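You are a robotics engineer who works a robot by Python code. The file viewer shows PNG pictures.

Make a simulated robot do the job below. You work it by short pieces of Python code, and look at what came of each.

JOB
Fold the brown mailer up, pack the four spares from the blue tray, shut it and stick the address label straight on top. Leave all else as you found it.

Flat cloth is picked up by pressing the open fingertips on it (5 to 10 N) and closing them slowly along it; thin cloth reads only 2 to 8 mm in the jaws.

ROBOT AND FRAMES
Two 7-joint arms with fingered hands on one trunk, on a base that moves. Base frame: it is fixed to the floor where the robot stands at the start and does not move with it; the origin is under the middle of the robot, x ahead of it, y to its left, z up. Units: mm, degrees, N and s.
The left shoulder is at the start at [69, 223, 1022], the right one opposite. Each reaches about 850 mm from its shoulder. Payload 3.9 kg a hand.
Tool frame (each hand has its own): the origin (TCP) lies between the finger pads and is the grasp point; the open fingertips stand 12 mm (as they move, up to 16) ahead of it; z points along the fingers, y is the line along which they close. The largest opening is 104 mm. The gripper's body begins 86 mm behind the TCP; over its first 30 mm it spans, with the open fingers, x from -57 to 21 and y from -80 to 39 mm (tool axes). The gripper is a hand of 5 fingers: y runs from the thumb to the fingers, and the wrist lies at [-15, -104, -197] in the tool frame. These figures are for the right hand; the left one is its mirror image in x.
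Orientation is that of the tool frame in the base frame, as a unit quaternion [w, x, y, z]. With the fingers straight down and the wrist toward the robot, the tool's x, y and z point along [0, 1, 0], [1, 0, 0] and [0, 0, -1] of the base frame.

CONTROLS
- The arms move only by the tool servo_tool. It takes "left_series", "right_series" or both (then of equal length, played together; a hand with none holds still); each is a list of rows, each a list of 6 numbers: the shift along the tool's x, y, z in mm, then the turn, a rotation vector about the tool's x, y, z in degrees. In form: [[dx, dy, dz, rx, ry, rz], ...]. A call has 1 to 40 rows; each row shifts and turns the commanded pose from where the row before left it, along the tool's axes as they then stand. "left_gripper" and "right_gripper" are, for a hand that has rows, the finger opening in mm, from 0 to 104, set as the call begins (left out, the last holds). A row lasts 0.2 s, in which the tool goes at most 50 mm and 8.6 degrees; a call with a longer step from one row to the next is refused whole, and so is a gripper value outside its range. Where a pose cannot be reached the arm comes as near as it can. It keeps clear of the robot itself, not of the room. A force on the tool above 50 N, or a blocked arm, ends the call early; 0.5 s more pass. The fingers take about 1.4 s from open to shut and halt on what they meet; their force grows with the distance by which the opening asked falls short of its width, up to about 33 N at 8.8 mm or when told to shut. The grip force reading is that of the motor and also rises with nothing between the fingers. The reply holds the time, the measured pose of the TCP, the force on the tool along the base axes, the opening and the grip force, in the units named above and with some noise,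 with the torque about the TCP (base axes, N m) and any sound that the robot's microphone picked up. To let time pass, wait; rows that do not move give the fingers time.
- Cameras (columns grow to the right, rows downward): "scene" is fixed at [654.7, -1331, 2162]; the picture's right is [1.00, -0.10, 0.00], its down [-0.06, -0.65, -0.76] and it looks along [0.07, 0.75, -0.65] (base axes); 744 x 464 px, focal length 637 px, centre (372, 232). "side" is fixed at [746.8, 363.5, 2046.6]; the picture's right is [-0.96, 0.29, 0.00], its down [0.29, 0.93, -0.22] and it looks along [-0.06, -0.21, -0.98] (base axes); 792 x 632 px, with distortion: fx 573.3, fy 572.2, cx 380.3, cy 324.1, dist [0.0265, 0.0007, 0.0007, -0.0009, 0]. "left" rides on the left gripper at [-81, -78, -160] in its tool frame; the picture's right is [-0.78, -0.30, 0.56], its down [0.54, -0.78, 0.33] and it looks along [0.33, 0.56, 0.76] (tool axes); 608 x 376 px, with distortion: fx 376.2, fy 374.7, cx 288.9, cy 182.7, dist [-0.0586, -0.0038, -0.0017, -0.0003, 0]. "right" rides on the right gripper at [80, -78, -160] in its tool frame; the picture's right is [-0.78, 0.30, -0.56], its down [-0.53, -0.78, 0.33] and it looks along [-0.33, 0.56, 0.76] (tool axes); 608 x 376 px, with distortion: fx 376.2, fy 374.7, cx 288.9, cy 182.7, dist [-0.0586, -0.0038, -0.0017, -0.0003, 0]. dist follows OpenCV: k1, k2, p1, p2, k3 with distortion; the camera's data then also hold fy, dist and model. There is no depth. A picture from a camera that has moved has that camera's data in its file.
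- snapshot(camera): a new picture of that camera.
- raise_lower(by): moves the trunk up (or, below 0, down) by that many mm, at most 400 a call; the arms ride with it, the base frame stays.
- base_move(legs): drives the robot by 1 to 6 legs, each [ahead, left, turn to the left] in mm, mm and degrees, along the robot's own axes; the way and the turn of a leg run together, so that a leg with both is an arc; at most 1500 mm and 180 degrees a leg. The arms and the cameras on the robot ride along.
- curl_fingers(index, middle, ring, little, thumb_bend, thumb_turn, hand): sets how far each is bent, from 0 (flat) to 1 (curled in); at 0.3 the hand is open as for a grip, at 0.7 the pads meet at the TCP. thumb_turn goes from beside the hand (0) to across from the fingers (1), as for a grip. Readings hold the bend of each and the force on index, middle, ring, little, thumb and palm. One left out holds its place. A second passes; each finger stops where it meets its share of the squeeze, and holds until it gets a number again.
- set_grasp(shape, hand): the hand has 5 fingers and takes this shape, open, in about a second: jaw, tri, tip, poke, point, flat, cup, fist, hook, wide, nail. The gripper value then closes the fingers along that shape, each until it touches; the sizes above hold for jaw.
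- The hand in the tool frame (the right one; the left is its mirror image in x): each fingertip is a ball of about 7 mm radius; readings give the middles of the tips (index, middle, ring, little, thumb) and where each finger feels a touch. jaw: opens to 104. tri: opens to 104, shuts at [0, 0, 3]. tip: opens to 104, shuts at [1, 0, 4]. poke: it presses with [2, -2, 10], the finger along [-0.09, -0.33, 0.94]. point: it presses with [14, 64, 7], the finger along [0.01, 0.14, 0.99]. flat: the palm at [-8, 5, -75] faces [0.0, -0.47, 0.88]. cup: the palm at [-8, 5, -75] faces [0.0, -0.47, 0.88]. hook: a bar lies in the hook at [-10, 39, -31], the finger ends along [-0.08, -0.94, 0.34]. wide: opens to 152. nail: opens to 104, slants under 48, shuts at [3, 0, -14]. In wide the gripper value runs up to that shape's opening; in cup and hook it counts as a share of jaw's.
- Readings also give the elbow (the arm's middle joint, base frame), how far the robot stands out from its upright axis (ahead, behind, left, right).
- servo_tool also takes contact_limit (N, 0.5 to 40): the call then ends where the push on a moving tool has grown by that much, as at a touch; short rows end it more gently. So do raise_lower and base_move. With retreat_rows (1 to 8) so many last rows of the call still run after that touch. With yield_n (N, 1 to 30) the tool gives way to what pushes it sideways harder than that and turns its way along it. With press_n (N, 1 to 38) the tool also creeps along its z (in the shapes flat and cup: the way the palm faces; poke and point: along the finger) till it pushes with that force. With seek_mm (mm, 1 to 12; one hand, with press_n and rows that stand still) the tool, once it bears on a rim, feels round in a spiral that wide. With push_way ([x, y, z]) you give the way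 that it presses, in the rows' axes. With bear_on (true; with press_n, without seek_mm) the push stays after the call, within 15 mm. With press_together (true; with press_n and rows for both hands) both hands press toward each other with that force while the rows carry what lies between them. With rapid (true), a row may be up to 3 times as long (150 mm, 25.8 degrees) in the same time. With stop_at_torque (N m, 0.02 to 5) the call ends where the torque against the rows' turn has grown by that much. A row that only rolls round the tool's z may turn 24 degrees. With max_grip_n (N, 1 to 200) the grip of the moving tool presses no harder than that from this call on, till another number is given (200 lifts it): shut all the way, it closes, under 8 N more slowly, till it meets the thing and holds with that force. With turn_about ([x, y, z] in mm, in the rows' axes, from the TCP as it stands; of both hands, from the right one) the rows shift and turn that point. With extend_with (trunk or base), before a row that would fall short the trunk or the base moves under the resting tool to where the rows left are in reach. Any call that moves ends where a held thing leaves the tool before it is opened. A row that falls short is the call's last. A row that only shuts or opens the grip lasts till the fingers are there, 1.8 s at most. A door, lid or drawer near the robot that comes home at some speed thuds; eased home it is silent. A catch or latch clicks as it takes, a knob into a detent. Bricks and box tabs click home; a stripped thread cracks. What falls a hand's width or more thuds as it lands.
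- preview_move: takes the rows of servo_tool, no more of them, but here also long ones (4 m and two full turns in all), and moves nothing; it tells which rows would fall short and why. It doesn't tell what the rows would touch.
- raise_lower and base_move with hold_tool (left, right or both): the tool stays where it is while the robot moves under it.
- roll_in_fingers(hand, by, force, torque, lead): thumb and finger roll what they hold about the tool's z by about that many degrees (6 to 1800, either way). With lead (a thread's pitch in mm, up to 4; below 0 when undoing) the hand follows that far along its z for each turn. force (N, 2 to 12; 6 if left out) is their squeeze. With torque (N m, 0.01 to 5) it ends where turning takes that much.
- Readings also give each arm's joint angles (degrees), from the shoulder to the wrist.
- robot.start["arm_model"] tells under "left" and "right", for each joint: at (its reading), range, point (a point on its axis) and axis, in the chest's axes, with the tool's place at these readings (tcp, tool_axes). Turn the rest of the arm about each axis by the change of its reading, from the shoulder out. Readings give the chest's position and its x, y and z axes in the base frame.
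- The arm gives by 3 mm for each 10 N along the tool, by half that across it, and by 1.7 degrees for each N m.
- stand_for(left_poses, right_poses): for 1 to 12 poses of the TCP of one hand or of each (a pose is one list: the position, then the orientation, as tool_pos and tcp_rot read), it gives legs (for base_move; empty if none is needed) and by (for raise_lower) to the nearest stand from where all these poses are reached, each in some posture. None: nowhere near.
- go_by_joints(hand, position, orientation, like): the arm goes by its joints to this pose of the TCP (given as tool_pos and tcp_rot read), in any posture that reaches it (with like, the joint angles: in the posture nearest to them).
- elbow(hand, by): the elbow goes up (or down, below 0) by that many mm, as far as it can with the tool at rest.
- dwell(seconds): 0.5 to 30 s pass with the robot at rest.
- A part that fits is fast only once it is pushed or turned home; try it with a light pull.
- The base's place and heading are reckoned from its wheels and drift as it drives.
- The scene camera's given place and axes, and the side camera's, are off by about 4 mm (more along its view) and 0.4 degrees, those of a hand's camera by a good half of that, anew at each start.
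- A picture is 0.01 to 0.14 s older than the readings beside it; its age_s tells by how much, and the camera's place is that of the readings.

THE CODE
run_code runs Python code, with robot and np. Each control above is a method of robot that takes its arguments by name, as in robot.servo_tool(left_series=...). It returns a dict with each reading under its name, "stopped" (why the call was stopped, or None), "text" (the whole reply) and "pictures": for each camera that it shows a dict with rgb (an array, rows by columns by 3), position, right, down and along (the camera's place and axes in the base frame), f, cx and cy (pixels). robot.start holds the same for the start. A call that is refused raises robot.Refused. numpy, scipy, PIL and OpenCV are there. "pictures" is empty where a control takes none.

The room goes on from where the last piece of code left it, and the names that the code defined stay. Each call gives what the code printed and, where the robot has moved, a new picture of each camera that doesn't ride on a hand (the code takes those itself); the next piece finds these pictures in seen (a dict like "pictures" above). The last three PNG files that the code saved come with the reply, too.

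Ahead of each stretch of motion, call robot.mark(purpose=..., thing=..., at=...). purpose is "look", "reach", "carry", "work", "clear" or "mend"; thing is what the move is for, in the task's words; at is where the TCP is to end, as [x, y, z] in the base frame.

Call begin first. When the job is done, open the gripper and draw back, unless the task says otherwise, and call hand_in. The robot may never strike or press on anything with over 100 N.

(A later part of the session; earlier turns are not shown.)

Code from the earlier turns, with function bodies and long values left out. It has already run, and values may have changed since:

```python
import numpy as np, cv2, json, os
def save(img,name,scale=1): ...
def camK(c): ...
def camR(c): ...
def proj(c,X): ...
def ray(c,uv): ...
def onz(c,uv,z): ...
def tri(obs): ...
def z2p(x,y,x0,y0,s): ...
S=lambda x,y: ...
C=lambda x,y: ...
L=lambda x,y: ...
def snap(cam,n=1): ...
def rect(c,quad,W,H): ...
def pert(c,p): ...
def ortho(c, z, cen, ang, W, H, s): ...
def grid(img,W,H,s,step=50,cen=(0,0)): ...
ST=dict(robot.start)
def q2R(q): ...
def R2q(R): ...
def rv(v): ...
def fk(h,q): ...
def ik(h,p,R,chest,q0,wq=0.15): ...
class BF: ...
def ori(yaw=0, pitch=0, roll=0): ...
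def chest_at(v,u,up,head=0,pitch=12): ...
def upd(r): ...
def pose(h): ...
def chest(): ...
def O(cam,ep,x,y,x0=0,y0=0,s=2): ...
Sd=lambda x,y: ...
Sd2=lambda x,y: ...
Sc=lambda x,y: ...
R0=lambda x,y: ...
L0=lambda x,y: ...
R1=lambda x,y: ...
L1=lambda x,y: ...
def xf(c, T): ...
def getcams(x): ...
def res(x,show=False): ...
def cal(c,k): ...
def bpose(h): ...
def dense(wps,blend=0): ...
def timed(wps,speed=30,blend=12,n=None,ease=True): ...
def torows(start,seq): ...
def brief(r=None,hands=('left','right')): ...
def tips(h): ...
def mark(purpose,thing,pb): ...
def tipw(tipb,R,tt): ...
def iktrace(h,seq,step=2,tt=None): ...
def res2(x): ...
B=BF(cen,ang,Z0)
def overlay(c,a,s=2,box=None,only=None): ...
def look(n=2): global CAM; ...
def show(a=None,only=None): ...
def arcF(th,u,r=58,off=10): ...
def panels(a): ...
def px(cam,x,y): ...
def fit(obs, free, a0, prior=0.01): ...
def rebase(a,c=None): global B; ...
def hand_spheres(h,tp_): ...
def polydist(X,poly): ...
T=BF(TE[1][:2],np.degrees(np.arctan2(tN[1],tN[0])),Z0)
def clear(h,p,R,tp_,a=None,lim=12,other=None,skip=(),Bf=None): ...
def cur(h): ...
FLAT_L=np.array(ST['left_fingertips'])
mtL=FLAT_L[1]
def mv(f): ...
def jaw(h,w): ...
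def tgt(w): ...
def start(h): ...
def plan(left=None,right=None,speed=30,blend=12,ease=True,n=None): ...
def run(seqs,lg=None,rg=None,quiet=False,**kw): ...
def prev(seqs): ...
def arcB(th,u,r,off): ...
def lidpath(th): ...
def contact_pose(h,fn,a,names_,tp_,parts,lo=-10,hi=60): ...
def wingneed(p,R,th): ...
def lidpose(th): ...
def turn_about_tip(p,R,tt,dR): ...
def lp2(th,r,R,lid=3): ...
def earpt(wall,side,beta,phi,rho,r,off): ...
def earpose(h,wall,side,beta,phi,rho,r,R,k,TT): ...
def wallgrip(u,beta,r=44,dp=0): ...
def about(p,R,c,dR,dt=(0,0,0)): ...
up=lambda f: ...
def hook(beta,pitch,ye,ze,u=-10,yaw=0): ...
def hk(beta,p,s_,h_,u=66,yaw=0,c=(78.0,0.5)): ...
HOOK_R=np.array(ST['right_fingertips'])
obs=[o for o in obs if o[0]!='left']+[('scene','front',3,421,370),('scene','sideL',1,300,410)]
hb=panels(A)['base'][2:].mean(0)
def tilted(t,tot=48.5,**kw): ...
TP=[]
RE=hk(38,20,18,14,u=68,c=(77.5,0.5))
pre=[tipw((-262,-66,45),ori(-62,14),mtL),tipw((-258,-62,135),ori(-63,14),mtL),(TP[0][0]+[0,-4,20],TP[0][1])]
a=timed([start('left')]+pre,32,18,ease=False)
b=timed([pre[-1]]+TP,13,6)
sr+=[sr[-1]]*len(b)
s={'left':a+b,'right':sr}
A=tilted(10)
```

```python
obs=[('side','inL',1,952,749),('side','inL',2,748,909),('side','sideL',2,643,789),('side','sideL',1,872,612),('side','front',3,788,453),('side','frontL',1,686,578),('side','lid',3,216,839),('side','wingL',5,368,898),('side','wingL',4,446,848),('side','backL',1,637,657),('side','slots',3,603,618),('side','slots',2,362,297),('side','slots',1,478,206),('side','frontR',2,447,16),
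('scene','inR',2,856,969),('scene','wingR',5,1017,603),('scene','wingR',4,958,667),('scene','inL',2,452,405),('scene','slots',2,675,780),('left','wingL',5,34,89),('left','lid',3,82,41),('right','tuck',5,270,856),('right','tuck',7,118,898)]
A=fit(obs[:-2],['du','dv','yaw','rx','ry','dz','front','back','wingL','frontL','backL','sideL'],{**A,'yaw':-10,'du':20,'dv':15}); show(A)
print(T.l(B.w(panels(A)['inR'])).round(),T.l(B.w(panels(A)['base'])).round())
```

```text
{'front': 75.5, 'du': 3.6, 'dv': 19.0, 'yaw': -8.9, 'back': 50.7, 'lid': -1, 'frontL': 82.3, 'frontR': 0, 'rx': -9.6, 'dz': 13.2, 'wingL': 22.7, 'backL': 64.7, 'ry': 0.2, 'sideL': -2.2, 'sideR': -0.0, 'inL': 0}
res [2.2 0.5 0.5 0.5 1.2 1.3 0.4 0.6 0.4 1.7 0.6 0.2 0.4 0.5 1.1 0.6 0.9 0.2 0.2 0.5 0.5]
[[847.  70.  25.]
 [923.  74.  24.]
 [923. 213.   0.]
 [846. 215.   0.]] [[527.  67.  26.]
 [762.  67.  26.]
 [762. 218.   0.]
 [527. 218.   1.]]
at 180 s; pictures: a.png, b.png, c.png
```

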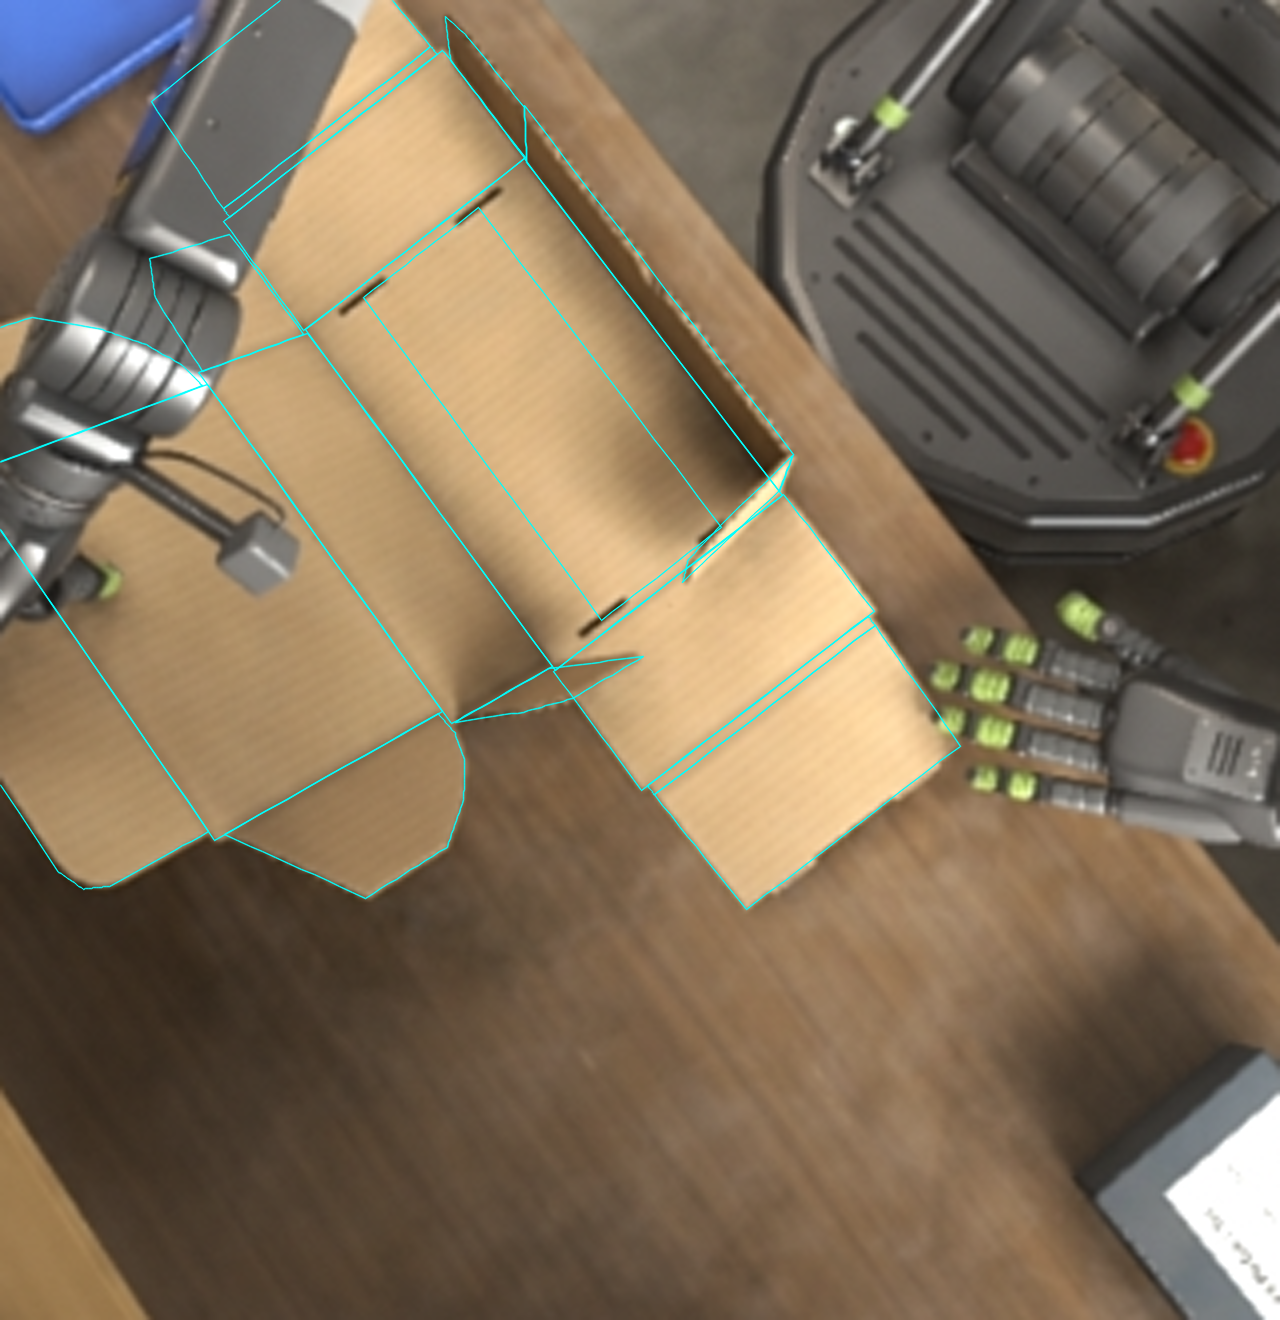

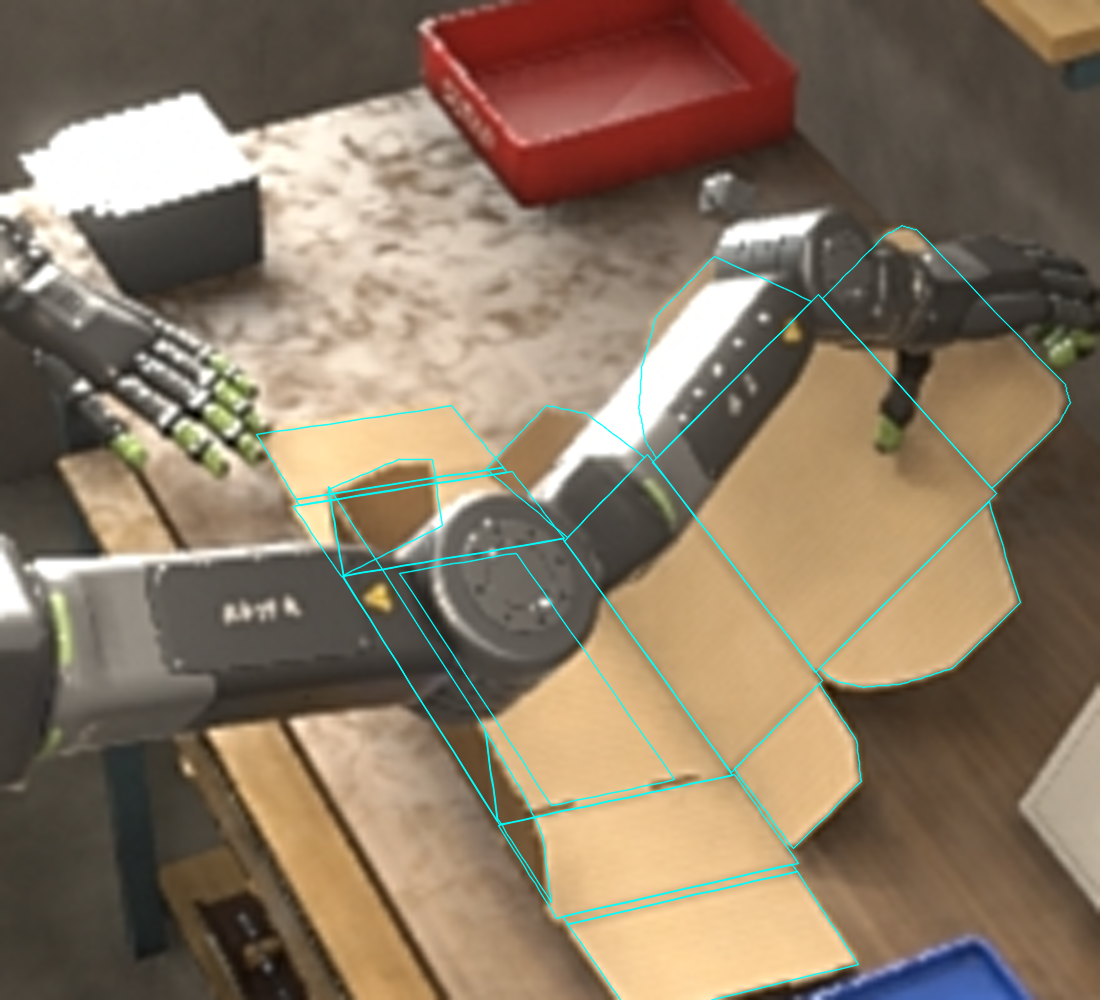

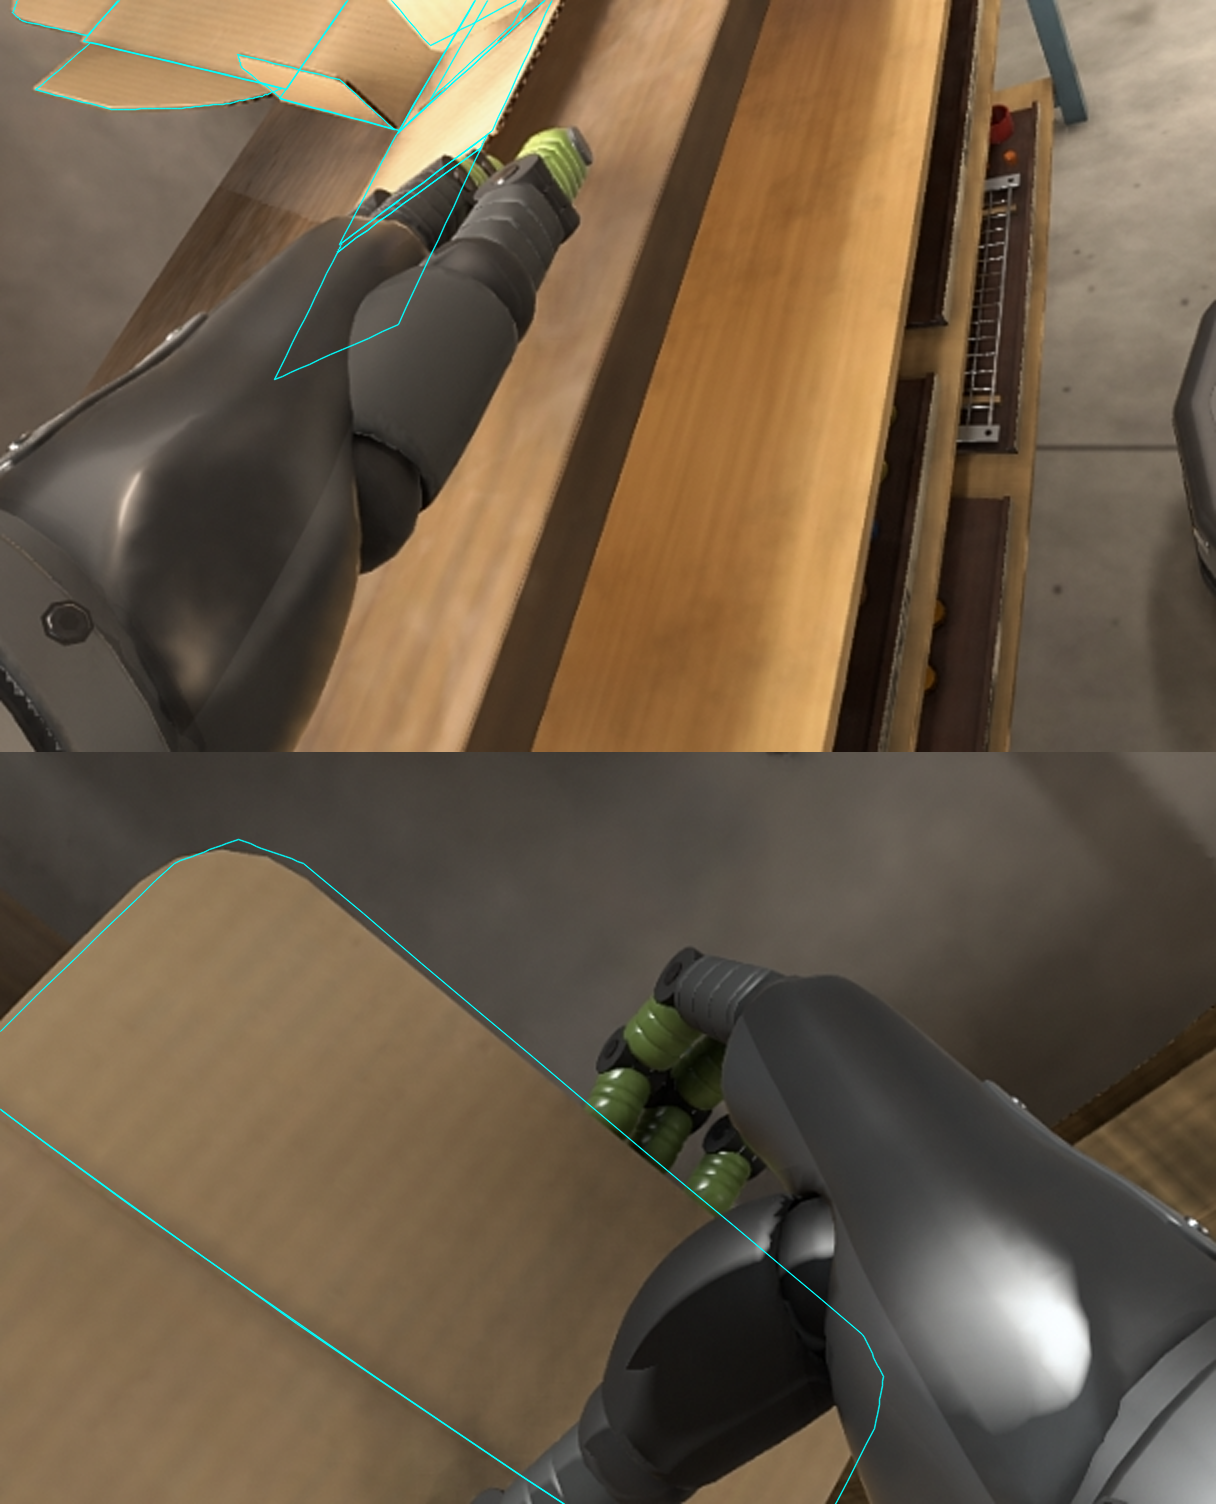

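```python
A0=dict(A); A=rebase(A,(A['du'],A['dv']-1.1)); A['dv']=1.1
print(bpose('right')[0],tips('right').round(),tips('left').round(),panels(A)['tuck'][4:6].round(1),panels(A)['inL'].round(1))
LIT=HOOK_R.copy(); LIT[3]=[-43,52,-18]
tk=panels(A)['tuck'][4:6].mean(0); be=np.degrees(np.arctan2(tk[2]-0.5,tk[1]-78)); print(be,np.hypot(tk[2]-0.5,tk[1]-78))
pr,Rr=bpose('right')
w1=hk(be,20,-12,12,u=14,yaw=7); w2=hk(be+1.2,20,-13,8,u=13,yaw=6)
sr=timed([start('right'),w1,w2],n=6)
for p,R in sr: print(np.round(p),clear('right',p,R,LIT,A,lim=8))
p0=bpose('left')[0]+bpose('left')[1]@mtL
wl=[tipw(p0+[-3,-14,-2],ori(-55,14),mtL),tipw([p0[0]-4,p0[1]-14,6.4],ori(-55,14),mtL),tipw((-256,-42,6.4),ori(-56,15),mtL)]
sl=timed([start('left')]+wl,13,6)
for p,R in sl: print(np.round(p+R@mtL),clear('left',p,R,FLAT_L,A,lim=25,skip=('table',)))
```

```text
frame [757.   77.5 823.7] 20.2
[ 15.5 301.4 157.3] [[  3. 326. 184.]
 [ 20. 333. 178.]
 [ 39. 329. 182.]
 [ 60. 317. 193.]
 [ 25. 227. 138.]] [[-243. -106.   32.]
 [-246.  -81.   29.]
 [-265.  -68.   33.]
 [-299.  -64.   38.]
 [-261. -153.   45.]] [[ 85.8 303.9 193.4]
 [-84.2 304.  194. ]] [[-201.9  -71.8   23. ]
 [-278.4  -69.3   19.8]
 [-278.4   69.7   -3.7]
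 [-201.9   73.1   -1.6]]
40.53456794276614 297.33301932550734
[ 16. 299. 157.] {'thumb_tip/lid': -1}
[ 16. 293. 155.] {'thumb_tip/lid': 2}
[ 16. 286. 155.] {'index_tip/tuck': 1, 'ring_tip/tuck': 5, 'thumb_tip/lid': 6, 'index/tuck': 8}
[ 16. 279. 155.] {'index_tip/tuck': -5, 'ring_tip/tuck': -2, 'index/tuck': 3, 'middle_tip/tuck': 3, 'ring/tuck': 5, 'little_tip/tuck': 6}
[ 16. 274. 157.] {'ring_tip/tuck': -8, 'index_tip/tuck': -8, 'middle_tip/tuck': -2, 'ring/tuck': 2, 'index/tuck': 2, 'little_tip/tuck': 3}
[ 16. 271. 158.] {'ring_tip/tuck': -10, 'index_tip/tuck': -7, 'middle_tip/tuck': -4, 'little_tip/tuck': 1, 'ring/tuck': 1, 'index/tuck': 2}
[-247.  -85.   29.] {'ring_tip/inL': 3, 'middle_tip/inL': 7, 'ring/inL': 18, 'little_tip/inL': 20, 'middle/inL': 22}
[-249.  -92.   26.] {'ring_tip/inL': 5, 'middle_tip/inL': 13, 'little_tip/inL': 20, 'ring/inL': 21}
[-250.  -94.   16.] {'ring_tip/inL': 5, 'middle_tip/inL': 16, 'ring/inL': 17, 'little_tip/inL': 19}
[-251.  -91.    8.] {'ring_tip/inL': 5, 'ring/inL': 11, 'middle_tip/inL': 15, 'little_tip/inL': 18, 'middle/inL': 21}
[-252.  -80.    6.] {'ring_tip/inL': -3, 'ring/inL': 2, 'middle_tip/inL': 8, 'middle/inL': 10, 'little_tip/inL': 19}
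[-253.  -67.    6.] {'ring_tip/inL': -6, 'middle/inL': -2, 'ring/inL': -1, 'middle_tip/inL': -1, 'index_tip/inL': 17, 'little_tip/inL': 20}
[-255.  -55.    6.] {'middle/inL': -10, 'middle_tip/inL': -9, 'ring_tip/inL': -6, 'ring/inL': 1, 'index_tip/inL': 7, 'index/inL': 10}
[-256.  -46.    6.] {'middle/inL': -11, 'middle_tip/inL': -10, 'ring_tip/inL': -5, 'index_tip/inL': 0, 'index/inL': 1, 'ring/inL': 2}
[-256.  -42.    6.] {'middle/inL': -10, 'middle_tip/inL': -10, 'ring_tip/inL': -5, 'index/inL': -3, 'index_tip/inL': -3, 'ring/inL': 3}
at 180 s; pictures: none, as the robot has not moved
```

```python
mark('mend','back wall and lid',w2[0])
r=upd(robot.curl_fingers(hand='right',little=0.36)); HOOK_R=np.array(ST['right_fingertips']); print(HOOK_R)
w1=hk(be,20,-14,19,u=15,yaw=7); w2=hk(be,20,-14,10,u=14,yaw=6)
wl=[tipw((-270,-98,27),ori(-55,14),mtL),tipw((-276,-98,6.4),ori(-55,14),mtL),tipw((-254,-44,6.4),ori(-56,15),mtL)]
sl=timed([start('left')]+wl,13,5)
sr=timed([start('right'),w1,w2],blend=3,n=5); sr+=[sr[-1]]*(len(sl)-5)
for (p,R),(p2,R2) in zip(sl,sr): print(np.round(p+R@mtL),clear('left',p,R,FLAT_L,A,lim=6,skip=('table',)),clear('left',p,R,FLAT_L,None,lim=30,skip=('table',)),'|',clear('right',p2,R2,HOOK_R,A,lim=4))
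s={'left':sl,'right':sr}
if prev(s):
    r=run(s); look(2); show(A)
```

```text
[[  8.5  33.9 -16.2]
 [ -9.1  35.7  -9.1]
 [-27.6  30.8 -14.8]
 [-52.7  13.3 -20.4]
 [  1.9 -77.1  -7.6]]
[-250.  -83.   29.] {'ring_tip/inL': 2} {} | {'thumb_tip/lid': -2, 'little_tip/tuck': 3}
[-257.  -88.   28.] {'ring_tip/inL': 4} {} | {'little_tip/tuck': -3, 'little/tuck': -3, 'thumb_tip/lid': -1}
[-266.  -95.   27.] {} {} | {'little/tuck': -9, 'little_tip/tuck': -8, 'thumb_tip/lid': 1, 'index/tuck': 2, 'index_tip/tuck': 3}
[-272.  -98.   19.] {} {} | {'little_tip/tuck': -8, 'little/tuck': -8, 'index/tuck': -2, 'index_tip/tuck': -2, 'ring_tip/tuck': 1, 'ring/tuck': 1}
[-275.  -97.    9.] {} {} | {'little_tip/tuck': -8, 'index_tip/tuck': -5, 'little/tuck': -4, 'ring_tip/tuck': -2, 'index/tuck': -2, 'ring/tuck': -1}
[-272.  -89.    6.] {} {} | {'little_tip/tuck': -8, 'index_tip/tuck': -5, 'little/tuck': -4, 'ring_tip/tuck': -2, 'index/tuck': -2, 'ring/tuck': -1}
[-268.  -78.    6.] {'ring_tip/inL': 5} {} | {'little_tip/tuck': -8, 'index_tip/tuck': -5, 'little/tuck': -4, 'ring_tip/tuck': -2, 'index/tuck': -2, 'ring/tuck': -1}
[-263.  -67.    6.] {'middle/inL': -2, 'middle_tip/inL': -2, 'ring_tip/inL': 1} {} | {'little_tip/tuck': -8, 'index_tip/tuck': -5, 'little/tuck': -4, 'ring_tip/tuck': -2, 'index/tuck': -2, 'ring/tuck': -1}
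[-259.  -56.    6.] {'middle/inL': -10, 'middle_tip/inL': -9, 'ring_tip/inL': -2, 'ring/inL': 5} {'flange/disp': 27, 'wrist/disp': 30} | {'little_tip/tuck': -8, 'index_tip/tuck': -5, 'little/tuck': -4, 'ring_tip/tuck': -2, 'index/tuck': -2, 'ring/tuck': -1}
[-256.  -48.    6.] {'middle/inL': -11, 'middle_tip/inL': -10, 'ring_tip/inL': -5, 'index_tip/inL': 1, 'ring/inL': 2, 'index/inL': 3} {'wrist/disp': 23, 'flange/disp': 24} | {'little_tip/tuck': -8, 'index_tip/tuck': -5, 'little/tuck': -4, 'ring_tip/tuck': -2, 'index/tuck': -2, 'ring/tuck': -1}
[-254.  -44.    6.] {'middle/inL': -10, 'middle_tip/inL': -10, 'ring_tip/inL': -7, 'index_tip/inL': -2, 'index/inL': -1, 'ring/inL': 1} {'wrist/disp': 20, 'flange/disp': 23} | {'little_tip/tuck': -8, 'index_tip/tuck': -5, 'little/tuck': -4, 'ring_tip/tuck': -2, 'index/tuck': -2, 'ring/tuck': -1}
every row is in reach
left off aim by [ 0.3 -3.7  0.8]
right off aim by [ 2.7 -0.5  0.4]
  # left joints allow a turn about the tool's z of: [140.0, -100.0]
  # right joints allow a turn about the tool's z of: [50.0, -60.0]
left p [-328.2 -111.5  -39.2] F [-0.2 -0.5  0. ] w 0.0 ff [0.0, 0.0, 0.2, 0.0, 0.1, 0.0] q [  7.  32.   2.  91.  79. -75. -69.]
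right p [ 19.8 275.2 151.1] F [-0.8  0.7 -1.1] w 95.5 ff [0.2, 0.0, 0.0, 0.0, 0.0, 0.0] q [ 69.  14. -56.  55.  19. -53.  45.]
at 184 s; pictures: scene, side, a.png, b.png, c.png
```

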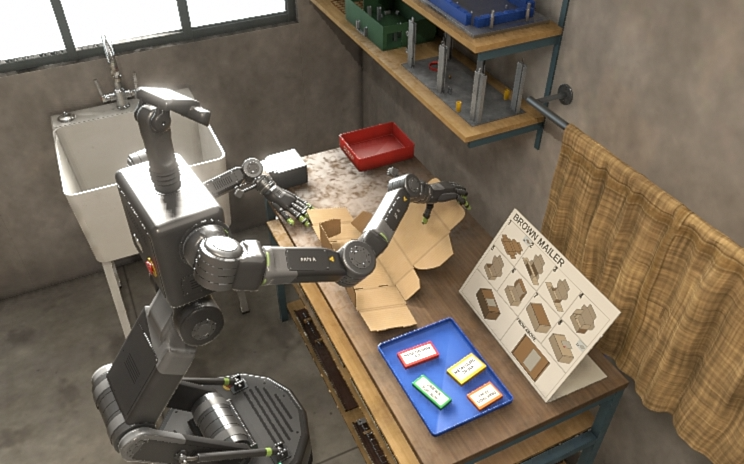

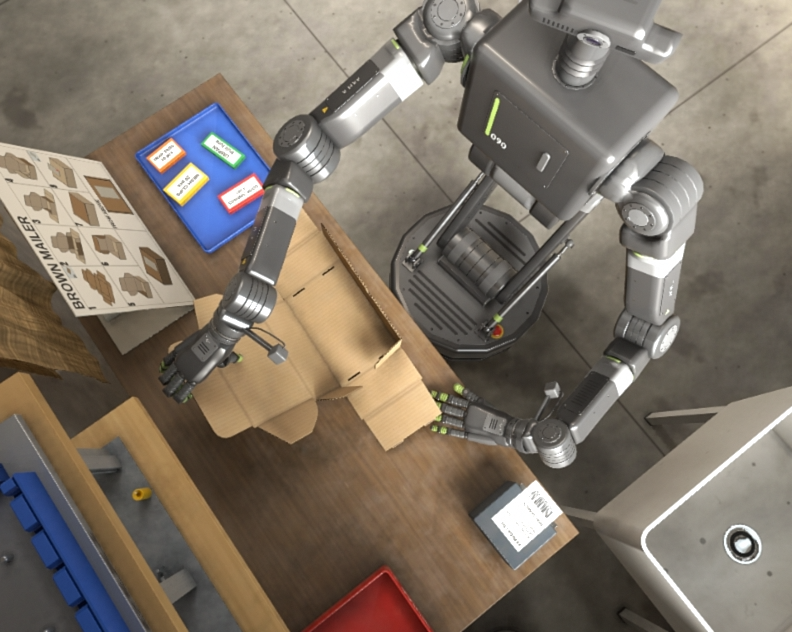

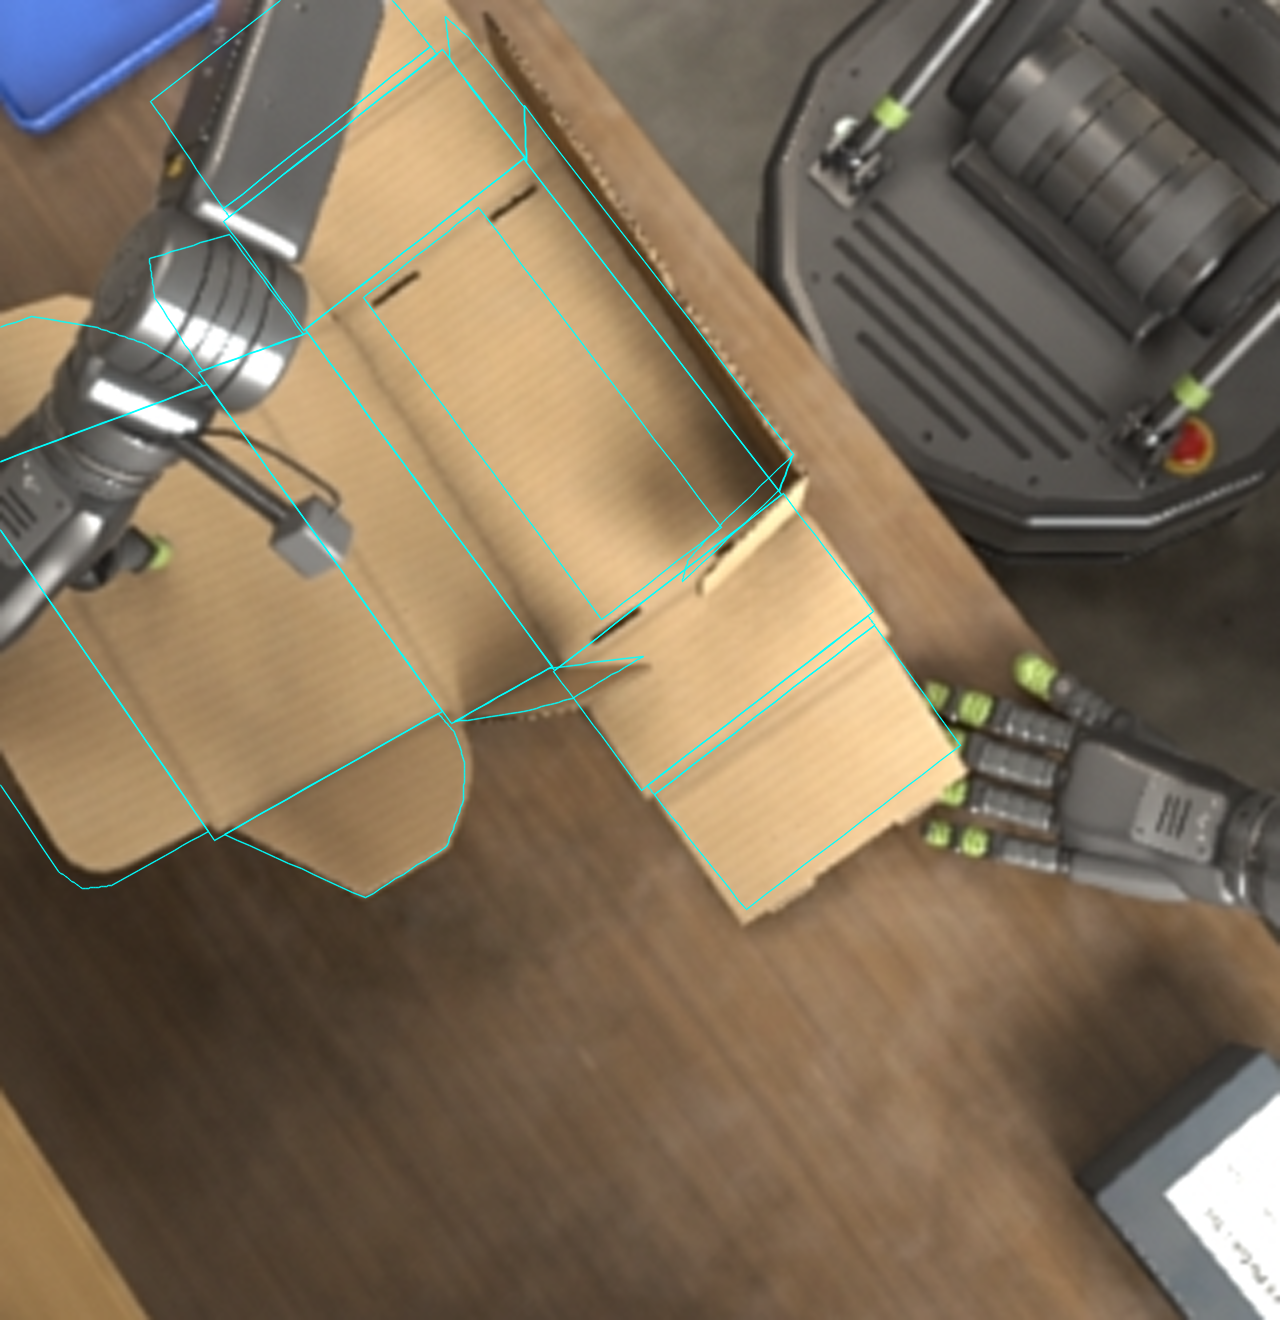

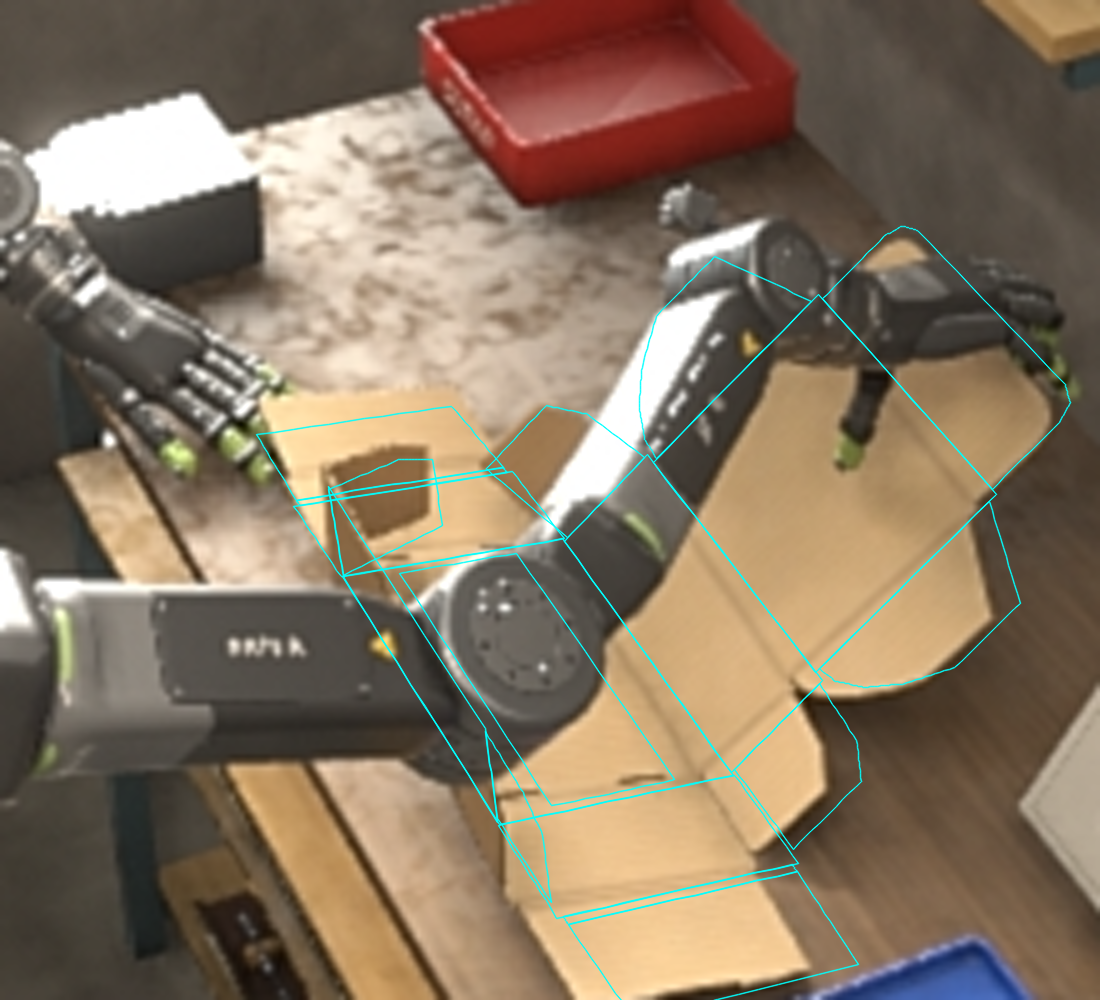

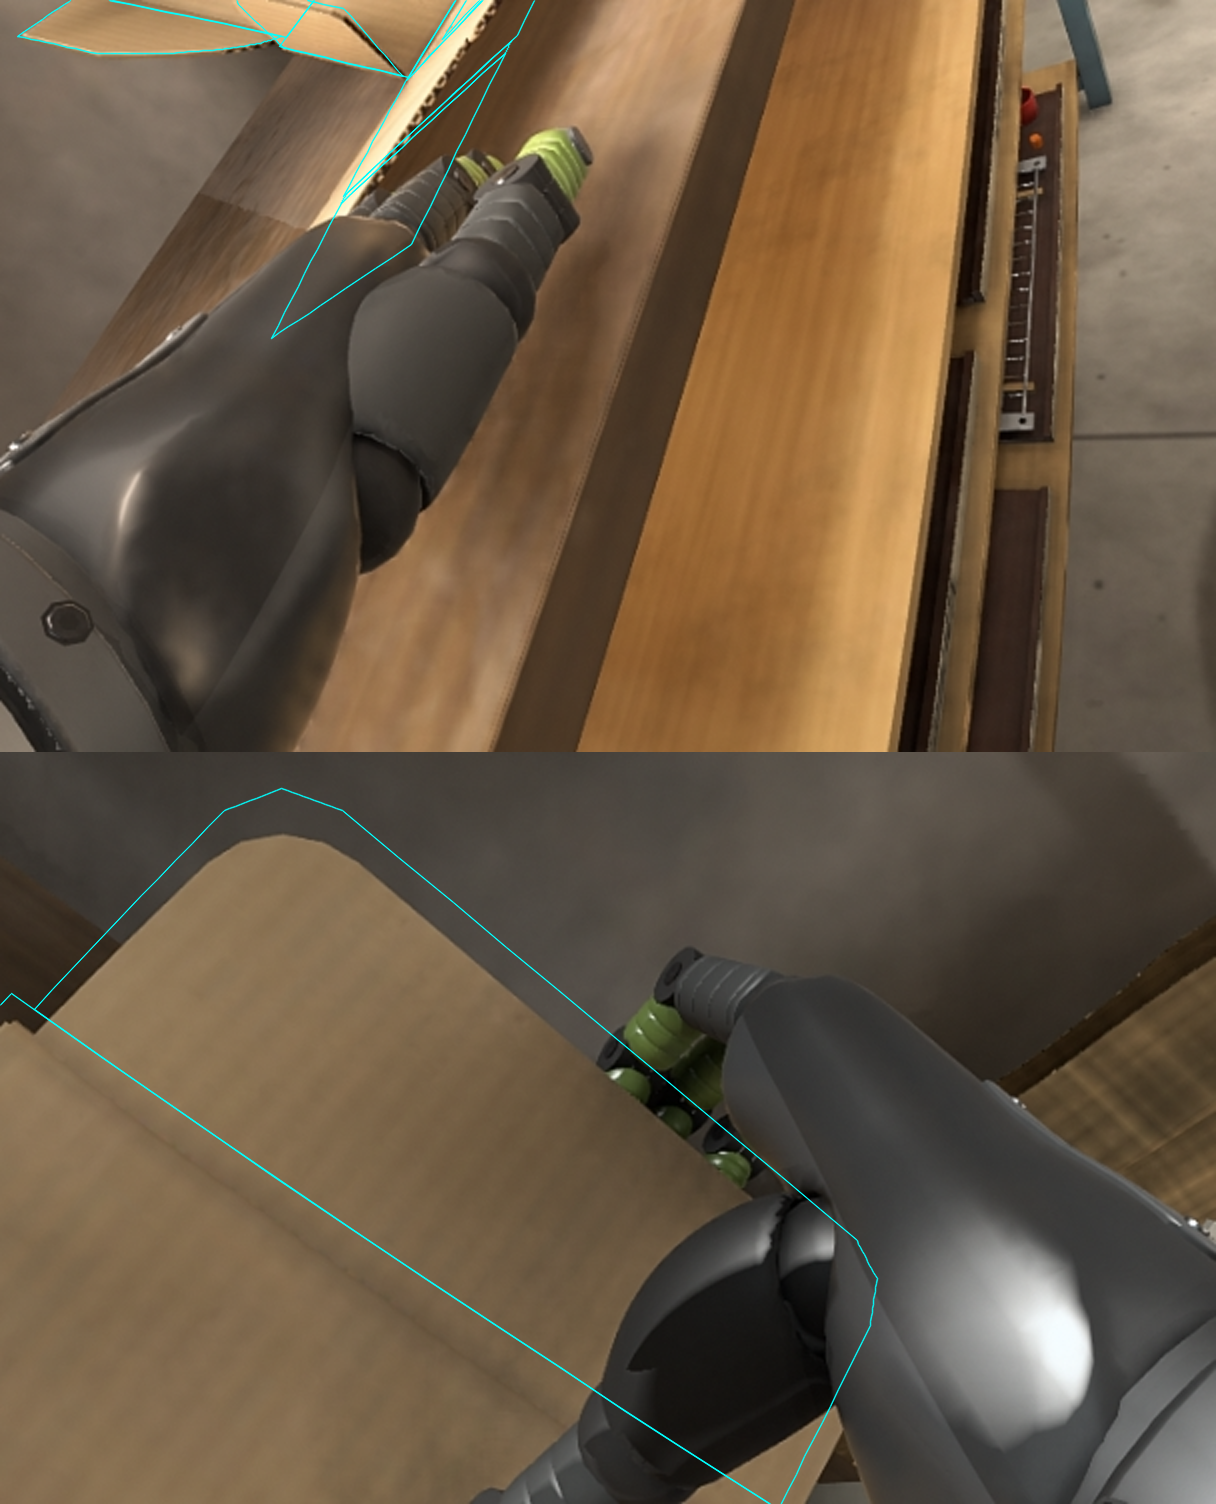

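```python
obs=[('side','inL',1,967,777),('side','inL',2,745,925),('side','sideL',2,648,799),('side','sideL',1,889,635),('side','front',3,803,474),('side','frontL',1,703,593),('side','lid',3,215,829),('side','wingL',5,363,897),('side','wingL',4,446,850),('side','backL',1,648,665),('side','slots',3,616,626),('side','slots',2,395,290),('side','slots',1,513,203),('side','frontR',2,486,14),
('scene','inR',2,808,971),('scene','wingR',5,992,616),('scene','wingR',4,925,680),('scene','inL',2,449,390),('scene','inL',1,262,394),('scene','slots',2,642,780),('left','wingL',5,17,36),('right','lid',3,10,1021),('right','tuck',(4,5),500,975)]
A=fit(obs,['du','dv','yaw','rx','ry','dz','front','back','wingL','frontL','backL','sideL'],{**A,'yaw':-3,'du':-8,'dv':-8}); show(A)
A0=dict(A); A=rebase(A,(A['du'],A['dv']-76.5*(1-np.cos(np.radians(A['rx']))))); A['dv']=76.5*(1-np.cos(np.radians(A['rx'])))
HOOK_R=np.array(ST['right_fingertips']); print(HOOK_R)
pn=panels(A); tk=pn['tuck'][4:6].mean(0); d=pn['tuck'][2]-pn['tuck'][1]; d/=np.linalg.norm(d); nn=np.cross([1,0,0],d)
print(bpose('right')[0],tk,[(round(t[0]),round((t-tk)@d,1),round((t-tk)@nn,1)) for t in tips('right')]); print(tips('left').round(),pn['inL'].round(),pn['base'].round())
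```

```text
{'front': 74.4, 'du': -11.0, 'dv': -8.8, 'yaw': -3.2, 'back': 54.5, 'lid': -1, 'frontL': 80.9, 'frontR': 0, 'rx': -14.3, 'dz': 19.3, 'wingL': 22.9, 'backL': 65.8, 'ry': 0.4, 'sideL': 0.2, 'sideR': -0.0, 'inL': 0}
res [0.7 0.4 0.2 0.5 1.1 1.5 0.5 0.4 0.8 2.  0.3 0.4 0.4 0.9 0.2 0.4 0.5 1.1 0.8 0.9 2.3 0.5 0.1]
frame [742.7  84.  823.7] 17.0
[[  8.5  33.9 -16.2]
 [ -9.1  35.7  -9.1]
 [-27.6  30.8 -14.8]
 [-56.8  44.  -14.5]
 [  1.9 -77.1  -7.6]]
[ 14.7 287.6 151.1] [  1.7 307.  190.1] [(2, np.float64(-3.6), np.float64(-12.8)), (19, np.float64(-2.0), np.float64(-21.8)), (38, np.float64(-2.3), np.float64(-16.7)), (65, np.float64(13.7), np.float64(-24.1)), (25, np.float64(-109.3), np.float64(14.2))]
[[-236.  -75.    9.]
 [-240.  -50.    7.]
 [-260.  -39.   10.]
 [-294.  -36.   15.]
 [-252. -124.   21.]] [[-202.  -68.   39.]
 [-278.  -65.   39.]
 [-278.   71.    4.]
 [-202.   74.    3.]] [[-117.  -72.   39.]
 [ 117.  -72.   37.]
 [ 117.   76.   -0.]
 [-117.   77.    1.]]
at 184 s; pictures: a.png, b.png, c.png
```

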